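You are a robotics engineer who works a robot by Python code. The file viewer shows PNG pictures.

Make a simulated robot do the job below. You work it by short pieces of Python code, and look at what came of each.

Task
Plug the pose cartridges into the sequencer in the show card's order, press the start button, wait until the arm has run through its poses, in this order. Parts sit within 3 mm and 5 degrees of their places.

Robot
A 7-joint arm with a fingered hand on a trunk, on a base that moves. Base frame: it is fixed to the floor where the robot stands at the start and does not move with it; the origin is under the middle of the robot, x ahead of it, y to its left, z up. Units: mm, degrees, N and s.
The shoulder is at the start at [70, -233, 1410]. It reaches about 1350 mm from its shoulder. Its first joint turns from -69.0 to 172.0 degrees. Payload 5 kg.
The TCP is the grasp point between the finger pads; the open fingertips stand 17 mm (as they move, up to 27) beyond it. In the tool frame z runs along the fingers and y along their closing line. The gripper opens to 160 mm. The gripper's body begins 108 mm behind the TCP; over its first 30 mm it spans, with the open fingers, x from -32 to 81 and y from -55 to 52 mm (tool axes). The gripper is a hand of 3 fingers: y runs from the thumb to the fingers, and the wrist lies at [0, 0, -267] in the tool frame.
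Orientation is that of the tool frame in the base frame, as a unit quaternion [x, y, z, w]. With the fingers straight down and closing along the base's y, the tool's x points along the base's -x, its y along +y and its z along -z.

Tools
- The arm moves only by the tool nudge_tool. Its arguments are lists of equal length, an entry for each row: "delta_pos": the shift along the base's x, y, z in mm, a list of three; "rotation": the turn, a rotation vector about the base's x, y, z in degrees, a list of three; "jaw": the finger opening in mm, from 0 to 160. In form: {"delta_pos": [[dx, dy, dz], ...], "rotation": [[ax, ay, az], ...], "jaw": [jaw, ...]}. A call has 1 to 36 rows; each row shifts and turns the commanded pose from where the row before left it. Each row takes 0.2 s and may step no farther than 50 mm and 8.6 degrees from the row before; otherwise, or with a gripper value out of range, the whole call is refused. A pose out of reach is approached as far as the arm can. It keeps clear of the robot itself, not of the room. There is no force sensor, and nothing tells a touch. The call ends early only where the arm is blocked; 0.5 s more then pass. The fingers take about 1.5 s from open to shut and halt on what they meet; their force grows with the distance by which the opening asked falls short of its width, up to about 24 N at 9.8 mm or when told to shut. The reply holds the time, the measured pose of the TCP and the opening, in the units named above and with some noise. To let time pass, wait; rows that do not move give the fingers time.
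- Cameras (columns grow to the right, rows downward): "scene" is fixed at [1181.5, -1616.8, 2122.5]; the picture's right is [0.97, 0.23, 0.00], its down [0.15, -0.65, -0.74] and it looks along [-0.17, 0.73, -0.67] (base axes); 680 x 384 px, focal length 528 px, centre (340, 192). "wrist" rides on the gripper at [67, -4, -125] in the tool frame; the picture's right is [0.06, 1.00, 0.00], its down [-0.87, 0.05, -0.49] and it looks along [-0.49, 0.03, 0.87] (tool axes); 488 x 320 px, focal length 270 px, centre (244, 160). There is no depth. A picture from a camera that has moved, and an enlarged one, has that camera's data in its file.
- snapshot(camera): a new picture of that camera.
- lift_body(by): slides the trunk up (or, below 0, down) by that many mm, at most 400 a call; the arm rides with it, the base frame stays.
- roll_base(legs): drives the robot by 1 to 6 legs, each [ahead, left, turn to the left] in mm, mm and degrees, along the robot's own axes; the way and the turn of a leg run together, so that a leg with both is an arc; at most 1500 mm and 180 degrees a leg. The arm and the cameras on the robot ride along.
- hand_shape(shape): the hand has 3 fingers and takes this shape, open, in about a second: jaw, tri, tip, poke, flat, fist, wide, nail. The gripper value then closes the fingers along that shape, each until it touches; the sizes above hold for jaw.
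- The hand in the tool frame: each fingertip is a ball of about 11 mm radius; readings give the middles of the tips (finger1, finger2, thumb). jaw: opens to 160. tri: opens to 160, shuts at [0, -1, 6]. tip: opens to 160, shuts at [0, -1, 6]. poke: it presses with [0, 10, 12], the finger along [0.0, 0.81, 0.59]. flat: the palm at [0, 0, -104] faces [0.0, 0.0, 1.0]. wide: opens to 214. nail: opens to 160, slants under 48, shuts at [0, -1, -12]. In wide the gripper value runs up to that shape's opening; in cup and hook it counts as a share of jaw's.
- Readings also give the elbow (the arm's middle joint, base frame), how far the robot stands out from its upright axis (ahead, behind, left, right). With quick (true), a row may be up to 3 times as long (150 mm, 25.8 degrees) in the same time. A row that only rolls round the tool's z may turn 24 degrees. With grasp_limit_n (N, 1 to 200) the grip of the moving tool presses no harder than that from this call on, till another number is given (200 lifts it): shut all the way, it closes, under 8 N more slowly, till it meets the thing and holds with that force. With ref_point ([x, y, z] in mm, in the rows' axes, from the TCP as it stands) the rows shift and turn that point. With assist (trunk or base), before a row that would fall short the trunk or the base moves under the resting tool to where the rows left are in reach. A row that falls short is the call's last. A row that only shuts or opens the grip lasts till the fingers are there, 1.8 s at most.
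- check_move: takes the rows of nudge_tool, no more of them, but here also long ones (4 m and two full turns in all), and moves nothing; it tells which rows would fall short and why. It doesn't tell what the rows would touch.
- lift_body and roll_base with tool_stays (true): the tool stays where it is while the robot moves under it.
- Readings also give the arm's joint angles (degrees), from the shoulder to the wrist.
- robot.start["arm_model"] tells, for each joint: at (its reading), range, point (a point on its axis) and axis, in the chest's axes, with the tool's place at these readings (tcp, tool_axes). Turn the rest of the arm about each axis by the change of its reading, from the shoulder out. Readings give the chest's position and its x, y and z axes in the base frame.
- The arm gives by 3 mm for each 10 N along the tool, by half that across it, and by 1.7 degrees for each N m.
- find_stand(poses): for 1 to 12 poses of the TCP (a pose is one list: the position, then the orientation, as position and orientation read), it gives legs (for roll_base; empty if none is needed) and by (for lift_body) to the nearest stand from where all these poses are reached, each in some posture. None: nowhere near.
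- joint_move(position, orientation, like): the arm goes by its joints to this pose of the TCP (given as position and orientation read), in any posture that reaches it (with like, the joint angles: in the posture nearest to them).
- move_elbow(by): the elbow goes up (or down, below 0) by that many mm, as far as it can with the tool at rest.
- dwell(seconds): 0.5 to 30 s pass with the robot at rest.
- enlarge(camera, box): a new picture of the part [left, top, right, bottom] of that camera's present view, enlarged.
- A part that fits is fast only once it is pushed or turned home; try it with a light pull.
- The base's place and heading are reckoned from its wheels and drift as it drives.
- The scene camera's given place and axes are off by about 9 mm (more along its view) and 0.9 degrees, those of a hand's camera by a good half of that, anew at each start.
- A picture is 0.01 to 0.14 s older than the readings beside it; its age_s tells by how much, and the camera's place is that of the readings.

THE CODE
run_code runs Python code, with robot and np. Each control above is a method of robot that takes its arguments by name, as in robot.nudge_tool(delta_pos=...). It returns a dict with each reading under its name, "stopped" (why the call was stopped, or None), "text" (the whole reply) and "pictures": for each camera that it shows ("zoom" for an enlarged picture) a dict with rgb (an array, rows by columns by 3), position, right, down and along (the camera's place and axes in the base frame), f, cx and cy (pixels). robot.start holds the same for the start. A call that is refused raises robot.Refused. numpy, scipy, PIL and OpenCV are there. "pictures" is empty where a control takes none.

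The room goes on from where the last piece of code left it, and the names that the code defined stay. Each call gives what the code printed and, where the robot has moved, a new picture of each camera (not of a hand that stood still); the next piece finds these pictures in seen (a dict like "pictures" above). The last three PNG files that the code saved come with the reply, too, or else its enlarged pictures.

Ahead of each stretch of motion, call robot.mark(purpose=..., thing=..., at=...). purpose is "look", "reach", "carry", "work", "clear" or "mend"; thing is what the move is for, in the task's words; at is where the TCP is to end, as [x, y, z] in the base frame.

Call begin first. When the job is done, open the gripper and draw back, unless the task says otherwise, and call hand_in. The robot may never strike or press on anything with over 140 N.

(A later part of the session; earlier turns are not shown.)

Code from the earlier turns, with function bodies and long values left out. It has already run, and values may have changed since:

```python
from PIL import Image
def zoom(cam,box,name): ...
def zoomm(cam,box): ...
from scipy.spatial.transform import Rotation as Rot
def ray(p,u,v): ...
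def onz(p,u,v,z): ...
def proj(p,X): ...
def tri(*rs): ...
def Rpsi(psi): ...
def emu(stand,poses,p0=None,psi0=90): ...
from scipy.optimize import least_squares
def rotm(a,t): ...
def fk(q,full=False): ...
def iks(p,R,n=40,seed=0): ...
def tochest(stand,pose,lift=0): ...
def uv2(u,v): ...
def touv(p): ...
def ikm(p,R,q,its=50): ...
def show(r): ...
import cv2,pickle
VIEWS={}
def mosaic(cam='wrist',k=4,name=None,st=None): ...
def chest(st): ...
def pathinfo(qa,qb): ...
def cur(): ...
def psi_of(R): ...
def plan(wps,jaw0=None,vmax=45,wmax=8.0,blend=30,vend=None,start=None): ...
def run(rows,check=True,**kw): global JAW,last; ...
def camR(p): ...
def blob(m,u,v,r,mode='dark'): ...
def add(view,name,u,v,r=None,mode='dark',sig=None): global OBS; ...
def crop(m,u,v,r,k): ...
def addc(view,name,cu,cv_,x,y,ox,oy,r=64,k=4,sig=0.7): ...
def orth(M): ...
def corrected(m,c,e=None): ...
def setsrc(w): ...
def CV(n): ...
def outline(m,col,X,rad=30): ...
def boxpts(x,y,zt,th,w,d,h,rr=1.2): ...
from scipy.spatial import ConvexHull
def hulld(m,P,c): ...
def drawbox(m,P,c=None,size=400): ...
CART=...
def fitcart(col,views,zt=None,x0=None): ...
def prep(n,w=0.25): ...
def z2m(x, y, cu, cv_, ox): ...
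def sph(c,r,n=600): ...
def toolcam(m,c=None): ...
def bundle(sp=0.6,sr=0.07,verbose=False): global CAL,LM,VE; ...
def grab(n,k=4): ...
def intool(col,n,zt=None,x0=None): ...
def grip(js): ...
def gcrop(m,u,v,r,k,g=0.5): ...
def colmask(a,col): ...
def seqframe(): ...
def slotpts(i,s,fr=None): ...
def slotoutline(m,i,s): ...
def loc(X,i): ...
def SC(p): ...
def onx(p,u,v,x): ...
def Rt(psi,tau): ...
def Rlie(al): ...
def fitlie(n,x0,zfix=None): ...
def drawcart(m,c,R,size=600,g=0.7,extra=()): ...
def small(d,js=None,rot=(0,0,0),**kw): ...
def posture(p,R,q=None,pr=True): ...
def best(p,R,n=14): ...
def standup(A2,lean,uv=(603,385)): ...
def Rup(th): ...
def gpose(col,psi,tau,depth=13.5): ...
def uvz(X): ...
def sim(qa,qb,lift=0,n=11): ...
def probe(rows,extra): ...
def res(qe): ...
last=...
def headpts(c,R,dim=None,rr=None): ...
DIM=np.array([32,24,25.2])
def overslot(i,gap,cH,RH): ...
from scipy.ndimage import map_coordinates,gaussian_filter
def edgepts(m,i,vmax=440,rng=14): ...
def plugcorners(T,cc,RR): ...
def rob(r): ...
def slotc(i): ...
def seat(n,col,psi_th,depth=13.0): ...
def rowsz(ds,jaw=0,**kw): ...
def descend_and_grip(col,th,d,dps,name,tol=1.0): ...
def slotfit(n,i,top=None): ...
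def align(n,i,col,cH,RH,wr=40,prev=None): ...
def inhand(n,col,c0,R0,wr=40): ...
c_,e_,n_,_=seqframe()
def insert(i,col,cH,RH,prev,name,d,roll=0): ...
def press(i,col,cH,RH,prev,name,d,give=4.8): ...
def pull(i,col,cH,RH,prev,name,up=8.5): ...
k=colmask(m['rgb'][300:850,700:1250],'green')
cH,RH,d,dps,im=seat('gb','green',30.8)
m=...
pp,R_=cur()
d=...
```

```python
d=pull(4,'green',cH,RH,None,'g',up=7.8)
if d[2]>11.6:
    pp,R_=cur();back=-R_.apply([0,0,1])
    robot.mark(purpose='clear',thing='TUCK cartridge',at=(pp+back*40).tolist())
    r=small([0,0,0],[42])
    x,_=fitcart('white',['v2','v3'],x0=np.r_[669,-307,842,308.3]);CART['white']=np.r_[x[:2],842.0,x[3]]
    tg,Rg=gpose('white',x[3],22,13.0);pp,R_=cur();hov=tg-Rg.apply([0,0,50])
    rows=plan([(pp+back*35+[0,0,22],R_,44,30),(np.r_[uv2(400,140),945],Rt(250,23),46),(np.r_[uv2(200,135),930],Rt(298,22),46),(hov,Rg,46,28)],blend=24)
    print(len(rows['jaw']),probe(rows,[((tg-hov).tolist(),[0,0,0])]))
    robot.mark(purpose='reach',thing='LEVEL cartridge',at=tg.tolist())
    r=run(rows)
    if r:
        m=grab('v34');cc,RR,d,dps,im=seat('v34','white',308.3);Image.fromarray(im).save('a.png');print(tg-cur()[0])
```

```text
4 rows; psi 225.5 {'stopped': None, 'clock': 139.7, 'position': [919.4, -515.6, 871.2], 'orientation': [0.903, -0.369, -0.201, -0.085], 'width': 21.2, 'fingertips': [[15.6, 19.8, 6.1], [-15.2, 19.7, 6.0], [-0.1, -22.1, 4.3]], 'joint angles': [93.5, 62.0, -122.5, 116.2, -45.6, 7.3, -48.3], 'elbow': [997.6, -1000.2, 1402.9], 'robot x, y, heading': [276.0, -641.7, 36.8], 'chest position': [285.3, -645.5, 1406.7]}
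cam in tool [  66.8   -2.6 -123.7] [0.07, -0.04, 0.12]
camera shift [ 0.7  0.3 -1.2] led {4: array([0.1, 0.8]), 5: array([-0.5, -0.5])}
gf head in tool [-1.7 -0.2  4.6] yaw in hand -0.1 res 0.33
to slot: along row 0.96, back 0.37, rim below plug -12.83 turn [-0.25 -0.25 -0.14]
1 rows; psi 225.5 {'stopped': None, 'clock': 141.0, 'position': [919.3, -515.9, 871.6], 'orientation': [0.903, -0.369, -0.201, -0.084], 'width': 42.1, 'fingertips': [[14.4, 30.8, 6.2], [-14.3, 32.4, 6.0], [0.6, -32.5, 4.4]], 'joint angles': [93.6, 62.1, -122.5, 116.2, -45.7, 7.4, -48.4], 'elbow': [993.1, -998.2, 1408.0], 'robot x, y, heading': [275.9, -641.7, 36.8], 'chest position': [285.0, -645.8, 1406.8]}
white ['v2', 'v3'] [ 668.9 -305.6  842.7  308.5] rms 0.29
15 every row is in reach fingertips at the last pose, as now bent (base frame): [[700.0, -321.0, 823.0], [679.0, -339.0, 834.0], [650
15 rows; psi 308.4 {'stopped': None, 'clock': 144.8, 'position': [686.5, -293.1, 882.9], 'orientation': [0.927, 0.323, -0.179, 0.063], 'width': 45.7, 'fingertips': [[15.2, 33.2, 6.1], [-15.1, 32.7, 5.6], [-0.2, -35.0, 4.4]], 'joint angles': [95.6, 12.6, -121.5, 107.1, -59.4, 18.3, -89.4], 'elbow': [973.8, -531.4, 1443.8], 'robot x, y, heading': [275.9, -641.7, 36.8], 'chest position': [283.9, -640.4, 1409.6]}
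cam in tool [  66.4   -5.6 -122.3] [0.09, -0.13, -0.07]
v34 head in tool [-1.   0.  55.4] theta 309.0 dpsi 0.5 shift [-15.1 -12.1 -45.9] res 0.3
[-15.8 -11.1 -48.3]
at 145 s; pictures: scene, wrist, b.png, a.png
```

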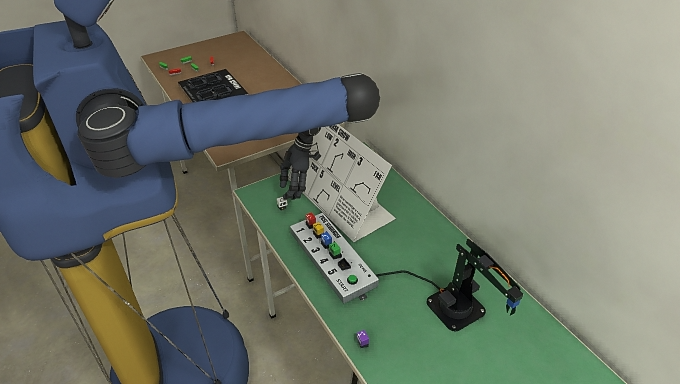

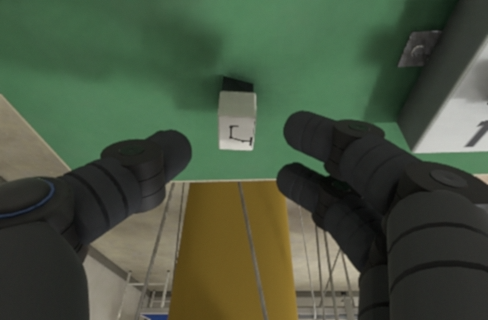

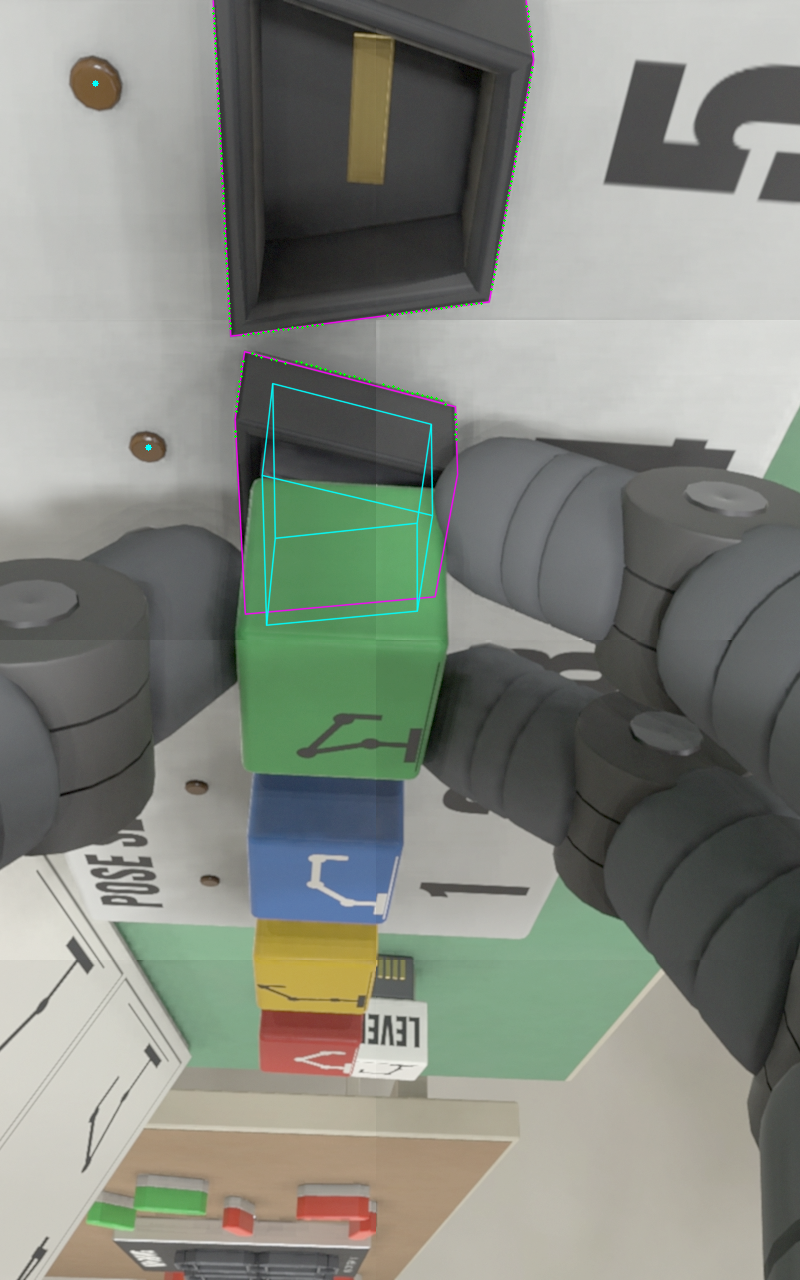

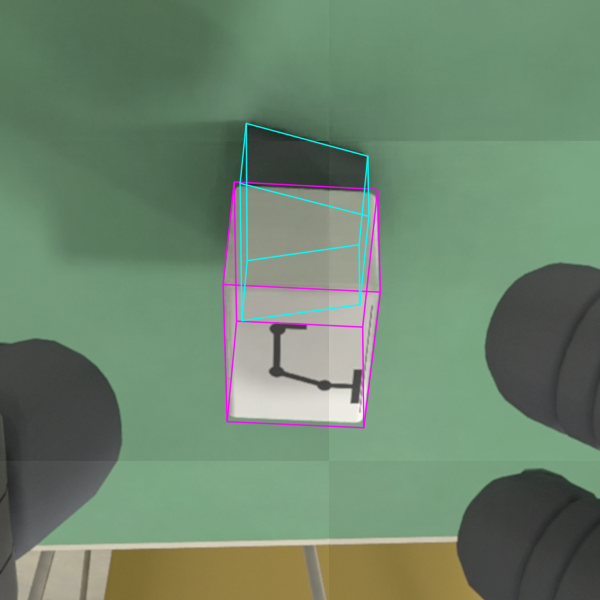

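```python
d=np.array([-15.2,-11.8,-46.0]);pp,R_=cur()
robot.mark(purpose='reach',thing='LEVEL cartridge',at=(pp+d).tolist())
r=run(plan([(pp+d,Rot.from_euler('z',0.4,degrees=True)*R_,40,16)],blend=20))
m=grab('wa');cc,RR,d,dps,im=seat('wa','white',308.8);Image.fromarray(im).save('a.png')
k=colmask(m['rgb'][300:850,700:1250],'white');Image.fromarray(np.hstack([m['rgb'][300:850,700:1250],np.repeat(k[...,None],3,2).astype(np.uint8)*255])).save('b.png')
```

```text
5 rows; psi 308.8 {'stopped': None, 'clock': 146.2, 'position': [670.6, -303.7, 834.6], 'orientation': [0.926, 0.326, -0.181, 0.064], 'width': 40.8, 'fingertips': [[14.9, 30.4, 6.5], [-15.0, 29.9, 6.1], [0.1, -31.7, 5.2]], 'joint angles': [91.8, 11.6, -123.6, 106.1, -57.6, 14.8, -90.1], 'elbow': [965.8, -519.6, 1412.2], 'robot x, y, heading': [276.0, -641.7, 36.8], 'chest position': [284.1, -642.0, 1413.2]}
cam in tool [  65.7   -5.4 -124.5] [0.1, 0.03, -0.1]
wa head in tool [ 17.7   3.9 -41.8] theta 310.2 dpsi 1.4 shift [29.3 18.5 37.2] res 3.26
at 146 s; pictures: scene, wrist, a.png, b.png
```

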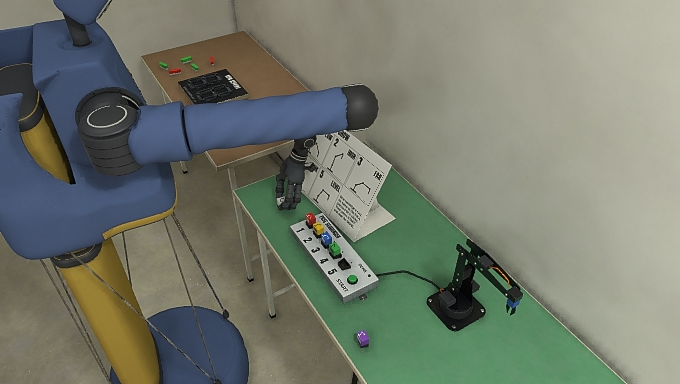

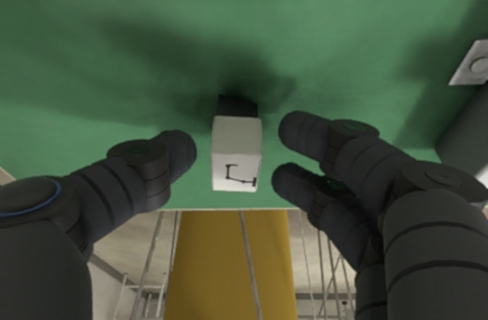

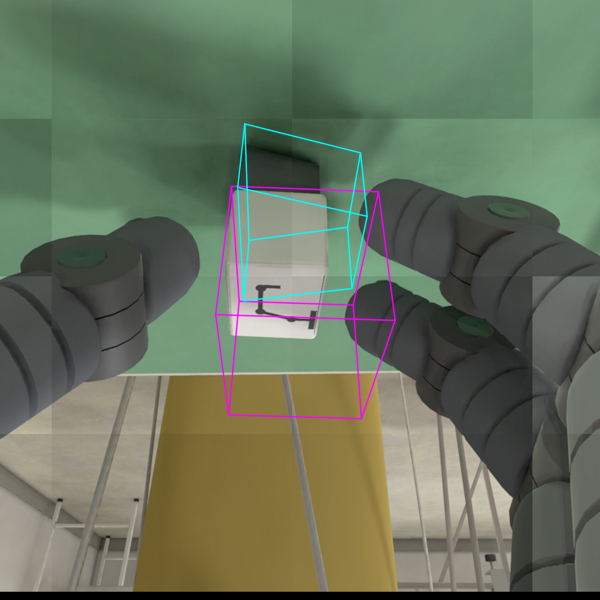

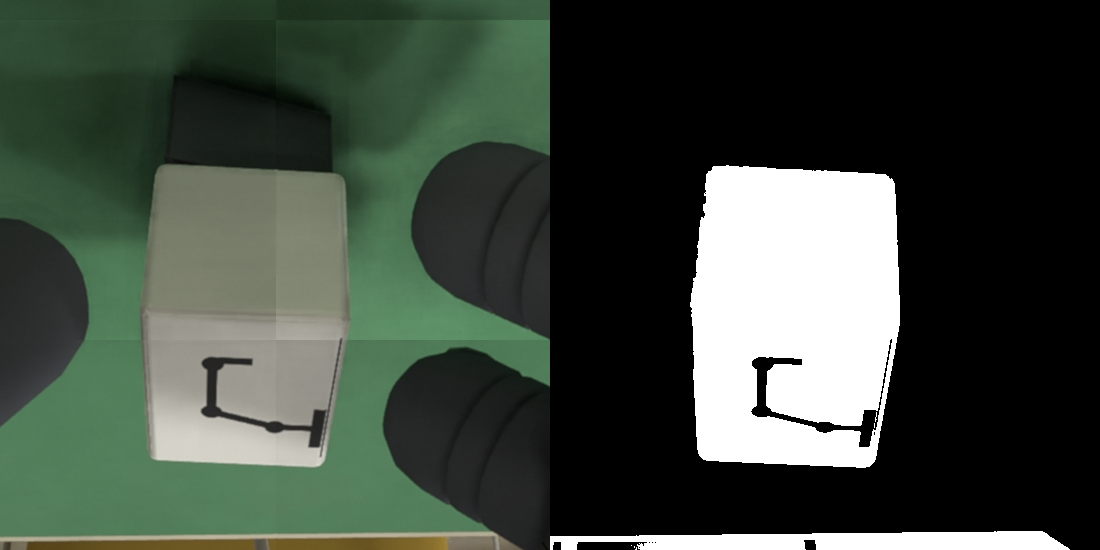

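```python
_outline=outline
def outline(m,col,X,rad=30):
    if col!='white': return _outline(m,col,X,rad)
    u,v=proj(m,X);r=200;u0,v0=int(u)-r,int(v)-r
    k=cv2.morphologyEx(colmask(m['rgb'][v0:v0+2*r,u0:u0+2*r],col).astype(np.uint8),cv2.MORPH_OPEN,np.ones((3,3),np.uint8))
    n,lab,st,_=cv2.connectedComponentsWithStats(k);k=(lab==1+st[1:,4].argmax()).astype(np.uint8)
    return max(cv2.findContours(k,cv2.RETR_EXTERNAL,cv2.CHAIN_APPROX_NONE)[0],key=len)[:,0]+[u0+.5,v0+.5]
cc,RR,d,dps,im0=seat('wa','white',308.8)
if np.linalg.norm(d)<3.5:
    if np.linalg.norm(d[:2])>1.2: small(d*[1,1,0.5],[34])
    small([0,0,0],[0],grasp_limit_n=6)
    m=grab('wb');cH,RH,d,dps,im=seat('wb','white',308.8);Image.fromarray(np.hstack([im0,im])).save('a.png')
```

```text
wa head in tool [-0.   0.   5.5] theta 308.8 dpsi -0.0 shift [0.1 0.1 0.1] res 0.36
1 rows; psi 308.8 {'stopped': None, 'clock': 147.5, 'position': [670.7, -303.5, 834.8], 'orientation': [0.926, 0.326, -0.18, 0.064], 'width': 20.4, 'fingertips': [[15.4, 22.4, 6.5], [-13.5, 20.6, 6.0], [0.1, -20.8, 5.3]], 'joint angles': [91.8, 11.6, -123.6, 106.1, -57.5, 14.8, -90.1], 'elbow': [965.8, -519.6, 1412.2], 'robot x, y, heading': [276.0, -641.7, 36.8], 'chest position': [284.2, -642.0, 1413.2]}
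cam in tool [  66.    -5.2 -124.4] [0.01, -0.02, -0.14]
wb head in tool [-0.5  0.5  5.7] theta 306.7 dpsi -2.1 shift [ 0.  -0.6  0.1] res 2.54
at 148 s; pictures: scene, wrist, a.png
```

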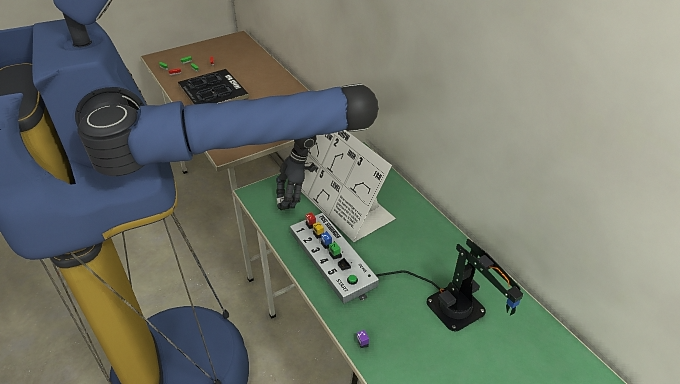

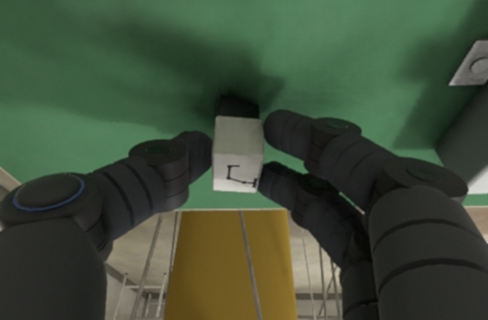

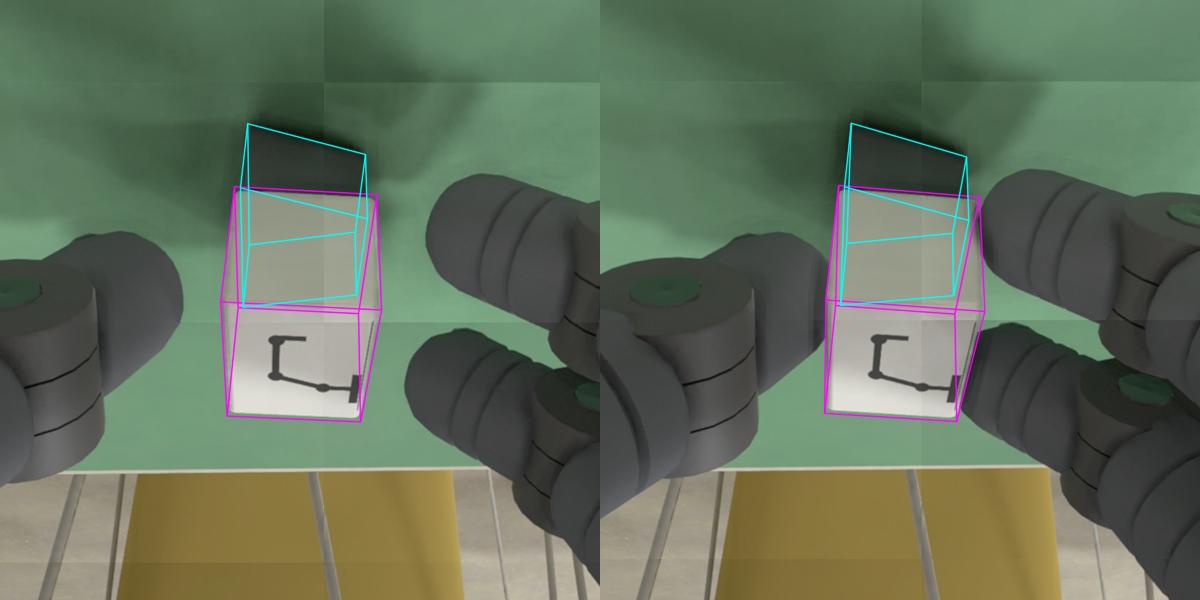

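```python
ca,Ra,_,_,_=seat('wa','white',308.8);Ta=toolcam(VIEWS['wa'])
def ontop(u,v):
    o,d=ray(Ta,u,v);nrm=Ra.apply([0,0,1]);P0=ca+nrm*DIM[2]/2;X=o+d*((P0-o)@nrm)/(d@nrm);return Ra.inv().apply(X-ca)
FE=[(912,663),(911,710),(976,727),(1016,727),(944,661)];FP3=np.array([ontop(*f_) for f_ in FE])
def trackw(n):
    def g(nm):
        a=np.log(VIEWS[nm]['rgb'].astype(np.float32).mean(2)+5);return (a-cv2.GaussianBlur(a,(0,0),7)).astype(np.float32)
    A,B=g('wa'),g(n);out=[]
    for u,v in FE:
        r=13;res=cv2.matchTemplate(B[v-40:v+41,u-40:u+41],A[v-r:v+r+1,u-r:u+r+1],cv2.TM_CCOEFF_NORMED);res=cv2.resize(res,None,fx=5,fy=5,interpolation=cv2.INTER_CUBIC)
        _,mx,_,(x,y)=cv2.minMaxLoc(res);out.append((u+(x+.5)/5-.5-27,v+(y+.5)/5-.5-27,mx))
    return np.array(out)
_inhand=inhand
def inhand(n,col,c0,R0,wr=40):
    if col!='white': return _inhand(n,col,c0,R0)
    T=toolcam(VIEWS[n]);t=trackw(n);ok=t[:,2]>0.7
    def pose(x): return x[:3],R0*Rot.from_euler('z',x[3],degrees=True)
    g=np.log(gaussian_filter(T['rgb'].astype(float).mean(2),1.2)+10);E=np.zeros((0,2));x=np.r_[c0,0]
    for it in range(2):
        def f(x):
            c,R=pose(x);r=[((proj(T,R.apply(FP3)+c)-t[:,:2])[ok]).ravel()/0.6,(c-c0)/1.5]
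            if len(E): r.append(rob(hulld(T,headpts(c,R),E)-.5)/3)
            return np.concatenate(r)
        x=least_squares(f,x).x;c,R=pose(x);q=proj(T,headpts(c,R));vs=q[ConvexHull(q).vertices];E=[]
        for a,b in zip(vs,np.roll(vs,-1,0)):
            L=np.linalg.norm(b-a)
            if L<40: continue
            tt=(b-a)/L;nn=np.array([tt[1],-tt[0]])
            for s_ in np.arange(5,L-5,5):
                k=np.arange(-6,6.1,.5);P=a+tt*s_+k[:,None]*nn;v=np.exp(map_coordinates(g,[P[:,1]-.5,P[:,0]-.5],order=1));dv=np.abs(np.gradient(v));j=dv.argmax()
                if 1<j<len(k)-2 and dv[j]>3: E.append(P[j])
        E=np.array(E)
    cc,RR=pose(x);print(n,'head in tool',cc,'yaw in hand %.1f'%x[3],'match',t[:,2].round(2).tolist());return cc,RR,drawcart(T,cc,RR)
cH,RH,im=inhand('wb','white',ca,Ra);Image.fromarray(im).save('a.png')
th,Rh=overslot(5,9,cH,RH);pp,RR=cur();print(th,psi_of(Rh))
robot.mark(purpose='carry',thing='LEVEL cartridge to slot 5',at=(th-[0,0,21]).tolist())
rows=plan([(pp+[0,0,18],RR,0,16),(np.r_[uv2(190,120),935],Rt(300,22),0,35),(np.r_[uv2(500,148),948],Rt(235,22),0),(th+[0,0,38],Rh,0,30),(th,Rh,0,16)],blend=24)
print(len(rows['jaw']),probe(rows,[([0,0,-25],[0,0,0])]))
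P=pp+np.cumsum(rows['delta_pos'],0);print([uvz(p_)[[0,2]].tolist() for p_ in P])
if np.linalg.norm(cH-ca)<2.5:
    r=run(rows)
    if r:
        m=grab('v35');d,rv,cc,RR=align('v35',5,'white',cH,RH,prev=None)
```

```text
wa head in tool [-0.   0.   5.5] theta 308.8 dpsi -0.0 shift [0.1 0.1 0.1] res 0.36
wb head in tool [-0.1  0.5  5.1] yaw in hand -1.9 match [1.0, 1.0, 1.0, 0.95, 1.0]
[ 957.4 -551.6  892.6] 227.01753944297104
17 every row is in reach fingertips at the last pose, as now bent (base frame): [[952.0, -577.0, 856.0], [932.0, -557.0, 867.0], [971
[[162.0, 842.0], [166.0, 864.0], [177.0, 896.0], [190.0, 927.0], [221.0, 936.0], [259.0, 938.0], [297.0, 940.0], [335.0, 941.0], [373.0, 943.0], [412.0, 944.0], [450.0, 946.0], [487.0, 947.0], [518.0, 940.0], [537.0, 927.0], [539.0, 912.0], [539.0, 897.0], [539.0, 893.0]]
17 rows; psi 226.9 {'stopped': None, 'clock': 151.6, 'position': [957.2, -553.4, 891.5], 'orientation': [0.913, -0.361, -0.177, -0.069], 'width': 20.6, 'fingertips': [[15.4, 22.4, 6.5], [-13.5, 20.6, 6.0], [0.1, -20.8, 5.3]], 'joint angles': [98.0, 64.3, -124.0, 114.9, -50.9, 9.4, -52.1], 'elbow': [983.8, -1018.5, 1420.5], 'robot x, y, heading': [276.0, -641.8, 36.8], 'chest position': [284.7, -645.5, 1404.6]}
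cam in tool [  66.6   -3.3 -124. ] [0.07, -0.08, -0.11]
camera shift [ 0.4  0.5 -0.9] led {5: array([-0.2, -0.4])}
v35 head in tool [-0.   0.8  4.8] yaw in hand -0.0 match [1.0, 0.99, 1.0, 0.91, 1.0]
to slot: along row -1.12, back 1.22, rim below plug 6.91 turn [0.18 0.19 0.16]
at 152 s; pictures: scene, wrist, a.png, b.png
```

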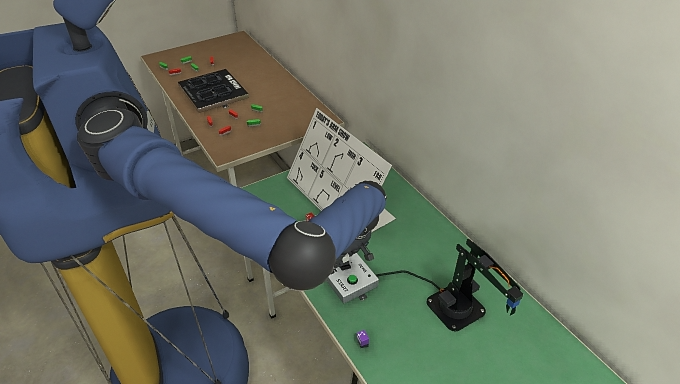

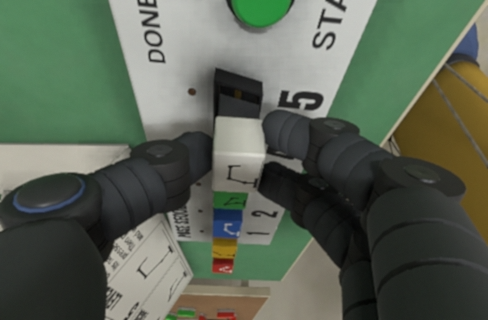

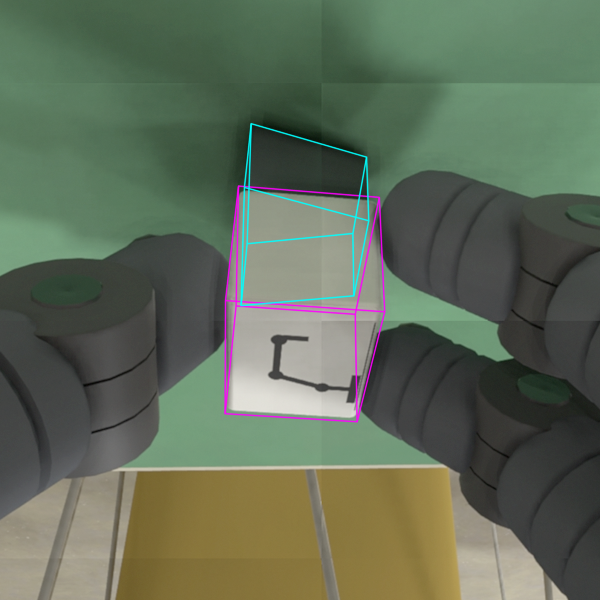

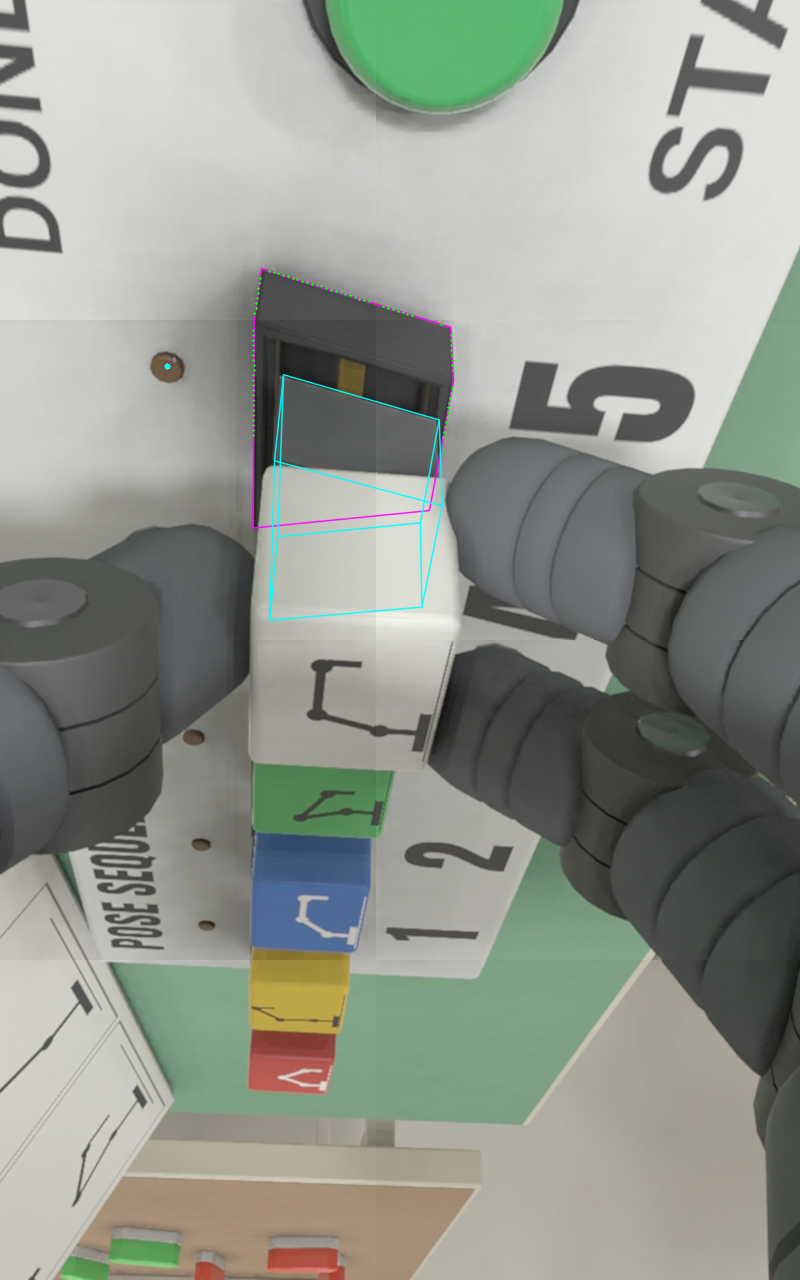

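```python
pp,R_=cur();d=-0.95*e_+0.85*n_+[0,0,-7.2]
robot.mark(purpose='carry',thing='LEVEL cartridge into slot 5',at=(pp+d-[0,0,6.5]).tolist())
d=insert(5,'white',cH,RH,None,'w',d)
if d[2]>3.8 and np.linalg.norm(d[:2])<1.8:
    d=press(5,'white',cH,RH,None,'w',d*[0.6,0.6,1],give=5.0)
```

```text
4 rows; psi 226.9 {'stopped': None, 'clock': 152.7, 'position': [958.5, -551.5, 878.8], 'orientation': [0.913, -0.361, -0.177, -0.069], 'width': 20.6, 'fingertips': [[15.4, 22.4, 6.5], [-13.5, 20.6, 6.0], [0.1, -20.8, 5.3]], 'joint angles': [96.7, 63.8, -124.0, 114.1, -49.9, 9.0, -52.6], 'elbow': [987.1, -1015.2, 1414.8], 'robot x, y, heading': [275.9, -641.7, 36.8], 'chest position': [284.4, -645.5, 1404.7]}
cam in tool [  67.6   -3.3 -123.7] [0.03, -0.02, 0.03]
camera shift [-0.8  0.4 -0.1] led {5: array([-0.2, -0.1])}
wd head in tool [-0.1  0.7  4.3] yaw in hand -0.3 match [1.0, 0.99, 1.0, 0.92, 1.0]
to slot: along row -0.36, back -0.09, rim below plug -4.77 turn [0.22 0.12 0.42]
5 rows; psi 226.9 {'stopped': None, 'clock': 153.8, 'position': [957.4, -552.0, 871.3], 'orientation': [0.913, -0.361, -0.177, -0.07], 'width': 20.9, 'fingertips': [[15.4, 21.1, 4.8], [-15.6, 20.3, 6.5], [-0.2, -20.6, 3.6]], 'joint angles': [95.9, 63.6, -124.0, 113.6, -49.3, 8.7, -53.0], 'elbow': [989.0, -1012.8, 1412.9], 'robot x, y, heading': [276.0, -641.7, 36.8], 'chest position': [283.6, -645.7, 1405.2]}
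cam in tool [  65.6   -5.5 -124.1] [-0.09, -0.07, -0.01]
camera shift [ 0.2 -0.2 -1.1] led {5: array([ 0.1, -1.2])}
we head in tool [-0.4  1.1  3.3] yaw in hand 0.2 match [1.0, 0.99, 1.0, 0.92, 1.0]
to slot: along row -0.16, back -0.08, rim below plug -11.54 turn [0.06 0.14 0.04]
at 154 s; pictures: scene, wrist, b.png
```

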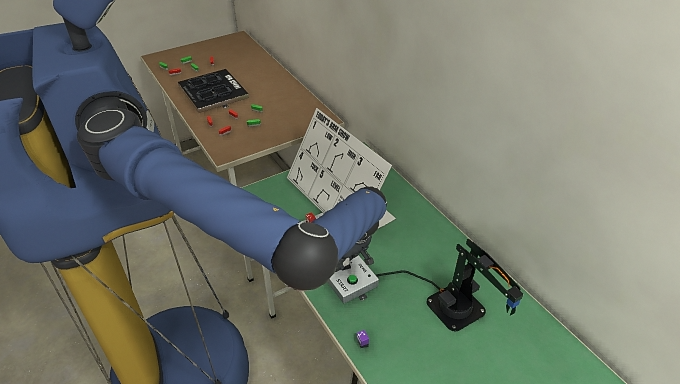

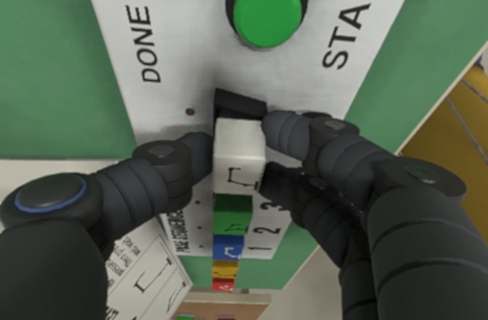

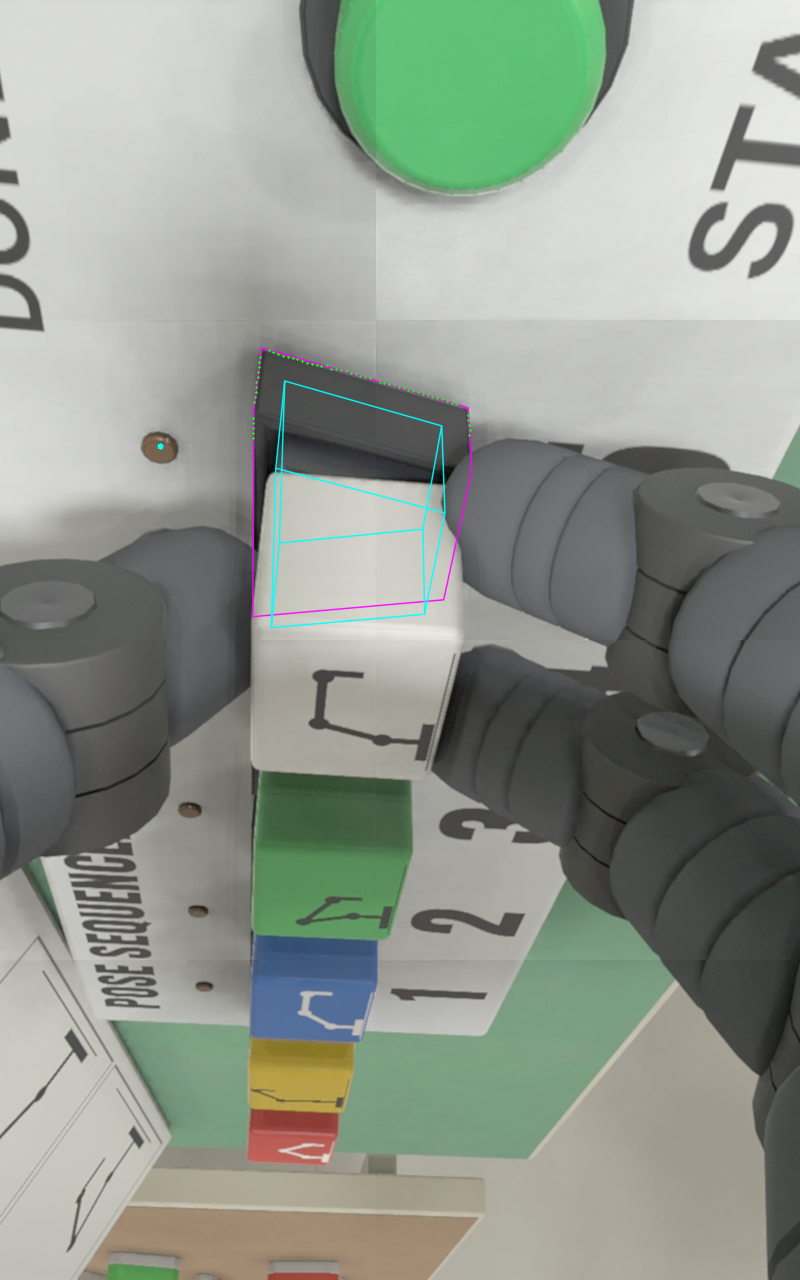

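```python
r=rowsz([[0,0,-1.3],[0,0,-1.2],[0,0,0]],grasp_limit_n=19)
m=grab('we2');d,rv,cc,RR=align('we2',5,'white',cH,RH,prev=None)
```

```text
3 rows; psi 226.9 {'stopped': None, 'clock': 154.5, 'position': [957.7, -552.0, 871.2], 'orientation': [0.913, -0.36, -0.178, -0.071], 'width': 21.2, 'fingertips': [[15.4, 21.1, 4.8], [-15.6, 20.3, 6.5], [-0.2, -20.6, 3.6]], 'joint angles': [95.7, 63.6, -123.9, 113.4, -49.2, 8.7, -53.1], 'elbow': [988.6, -1014.6, 1413.2], 'robot x, y, heading': [276.0, -641.7, 36.8], 'chest position': [282.6, -646.5, 1405.4]}
cam in tool [  65.7   -5.5 -121.7] [0.04, -0.02, -0.05]
camera shift [-0.  -0.2 -0.5] led {5: array([-0.3, -1.7])}
we2 head in tool [-0.6  1.1  2.8] yaw in hand 0.1 match [1.0, 0.99, 1.0, 0.92, 1.0]
to slot: along row 0.09, back -0.16, rim below plug -11.83 turn [-0.06  0.13 -0.06]
at 155 s; pictures: scene, wrist, b.png
```

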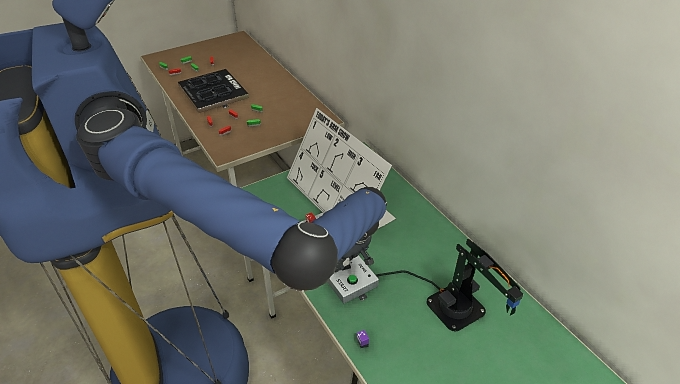

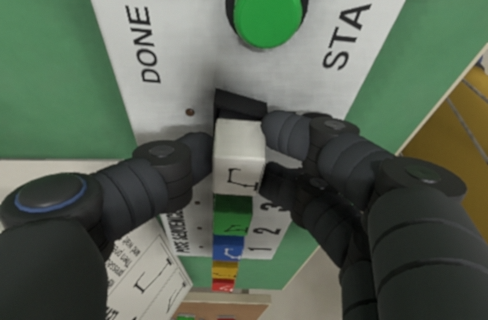

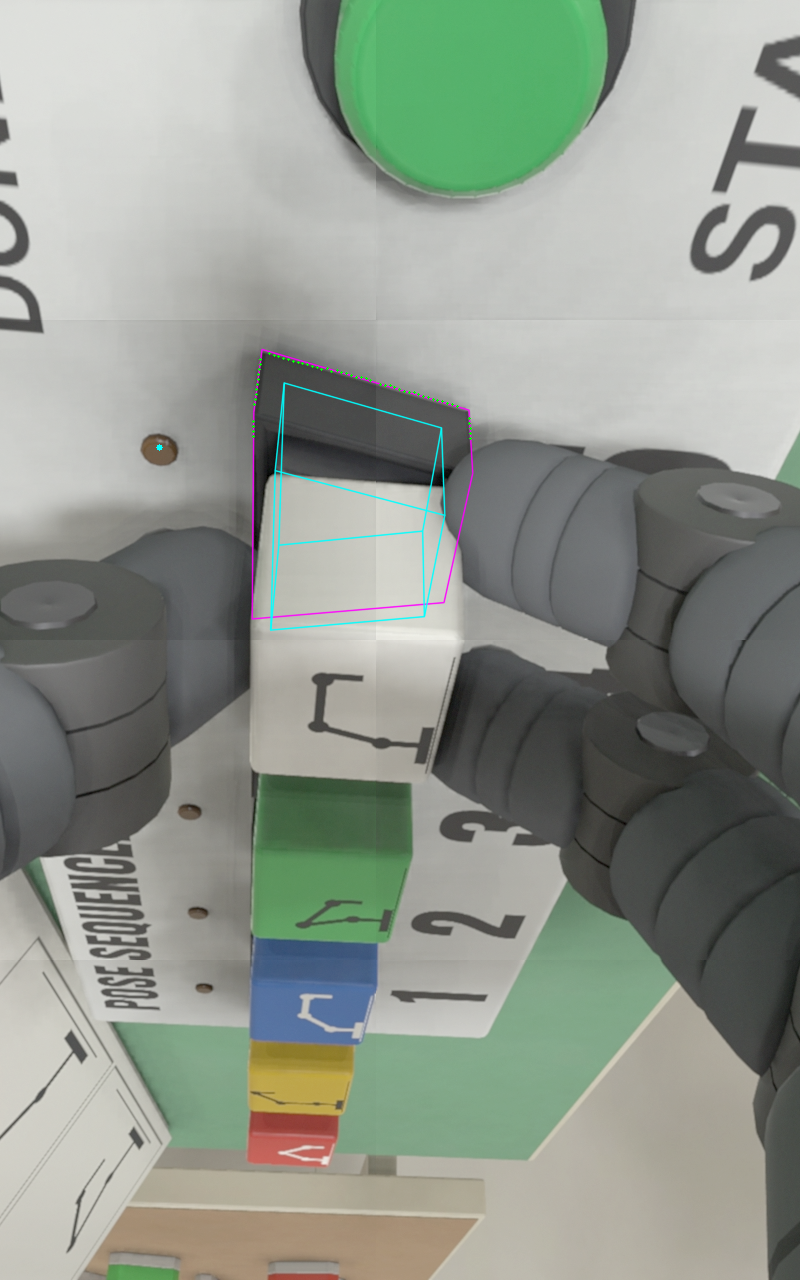

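```python
d=pull(5,'white',cH,RH,None,'w',up=10.6)
```

```text
4 rows; psi 226.9 {'stopped': None, 'clock': 155.5, 'position': [957.9, -551.6, 872.3], 'orientation': [0.913, -0.361, -0.177, -0.069], 'width': 20.2, 'fingertips': [[15.0, 21.8, 6.4], [-15.6, 21.4, 6.2], [0.0, -21.3, 4.8]], 'joint angles': [95.9, 63.8, -123.7, 114.0, -49.7, 8.5, -52.8], 'elbow': [986.8, -1011.1, 1416.6], 'robot x, y, heading': [276.0, -641.7, 36.8], 'chest position': [286.3, -645.7, 1406.1]}
cam in tool [  65.3   -3.  -125.1] [0.04, -0.17, -0.16]
camera shift [ 0.3  0.  -1.2] led {5: array([-0. , -1.1])}
wf head in tool [-0.1  1.   4.5] yaw in hand 0.1 match [1.0, 0.99, 1.0, 0.92, 1.0]
to slot: along row -0.19, back 0.13, rim below plug -11.52 turn [0.14 0.21 0.04]
at 156 s; pictures: scene, wrist, b.png
```

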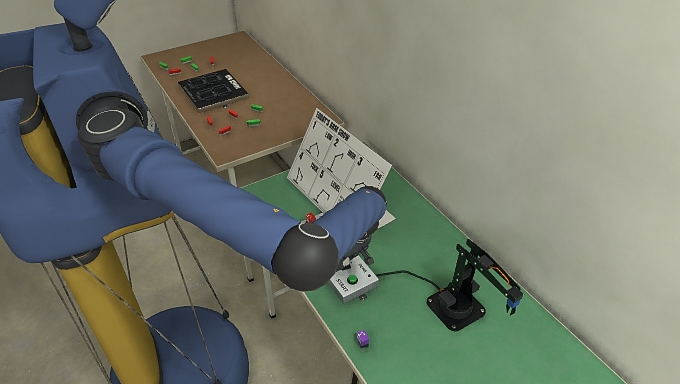

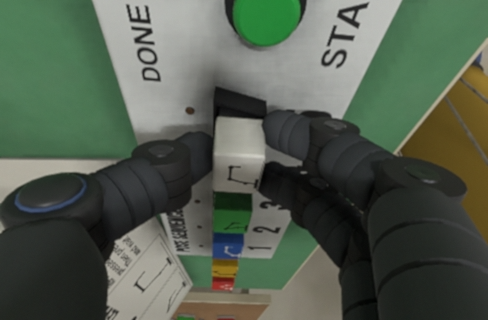

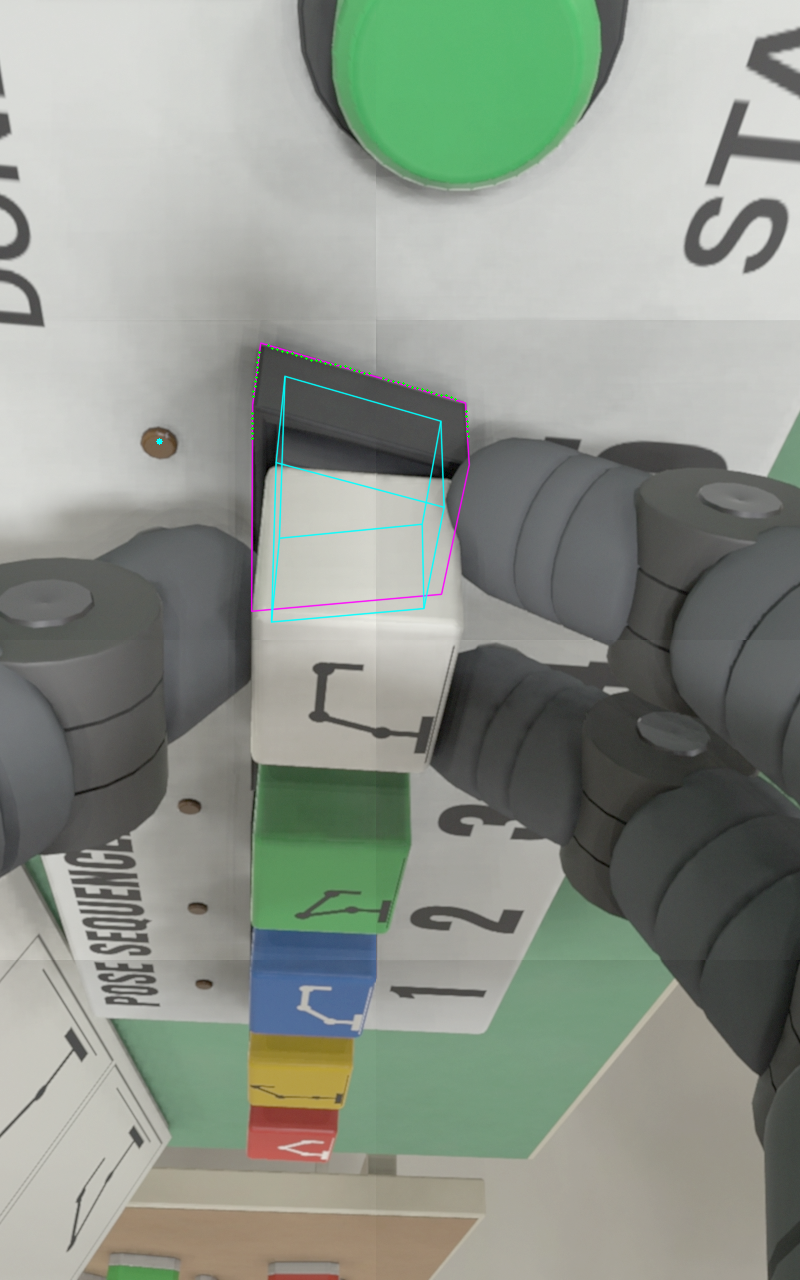

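```python
pp,R_=cur();back=-R_.apply([0,0,1])
robot.mark(purpose='clear',thing='LEVEL cartridge',at=(pp+back*40).tolist())
r=small([0,0,0],[42])
B=LM['btn'];print(B,touv(B));pp,R_=cur()
pre=B+[0,0,95]-10*n_
robot.mark(purpose='reach',thing='start button',at=pre.tolist())
r=run(plan([(pp+back*35+[0,0,15],R_,44,30),(pre,Rt(180,12),70)],blend=24))
r=robot.hand_shape(shape='poke');last=r;show(r)
m=grab('v36');Image.fromarray(m['rgb']).save('a.png')
```

```text
1 rows; psi 226.8 {'stopped': None, 'clock': 156.7, 'position': [958.3, -551.6, 875.2], 'orientation': [0.913, -0.361, -0.176, -0.07], 'width': 40.6, 'fingertips': [[15.0, 31.3, 6.0], [-14.9, 32.0, 7.0], [0.4, -33.4, 4.3]], 'joint angles': [96.0, 63.8, -123.6, 114.0, -49.8, 8.6, -52.8], 'elbow': [986.8, -1011.1, 1416.6], 'robot x, y, heading': [275.9, -641.7, 36.8], 'chest position': [285.7, -646.0, 1405.2]}
[ 995.4 -599.5  847.6] [600.2 152. ]
9 rows; psi 180.4 {'stopped': None, 'clock': 158.9, 'position': [988.1, -607.2, 940.4], 'orientation': [0.705, -0.701, -0.077, -0.072], 'width': 68.6, 'fingertips': [[14.2, 44.4, 6.2], [-14.8, 45.0, 6.1], [-0.4, -46.4, 3.9]], 'joint angles': [102.9, 71.3, -121.6, 124.0, -59.5, -6.5, -4.5], 'elbow': [954.4, -1079.3, 1437.7], 'robot x, y, heading': [276.0, -641.7, 36.8], 'chest position': [283.9, -645.0, 1407.9]}
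{'stopped': None, 'clock': 160.5, 'position': [988.2, -607.1, 940.6], 'orientation': [0.706, -0.701, -0.077, -0.072], 'width': 0.0, 'fingertips': [[15.4, 22.8, -20.4], [-14.8, 23.9, -21.4], [-0.2, 32.4, -16.5]], 'joint angles': [102.9, 71.2, -121.6, 124.0, -59.5, -6.4, -4.6], 'elbow': [954.4, -1079.3, 1437.7], 'robot x, y, heading': [276.0, -641.7, 36.8], 'chest position': [284.0, -645.3, 1407.9]}
cam in tool [  65.7   -1.3 -123.7] [-0.02, -0.22, -0.06]
at 160 s; pictures: scene, wrist, a.png
```

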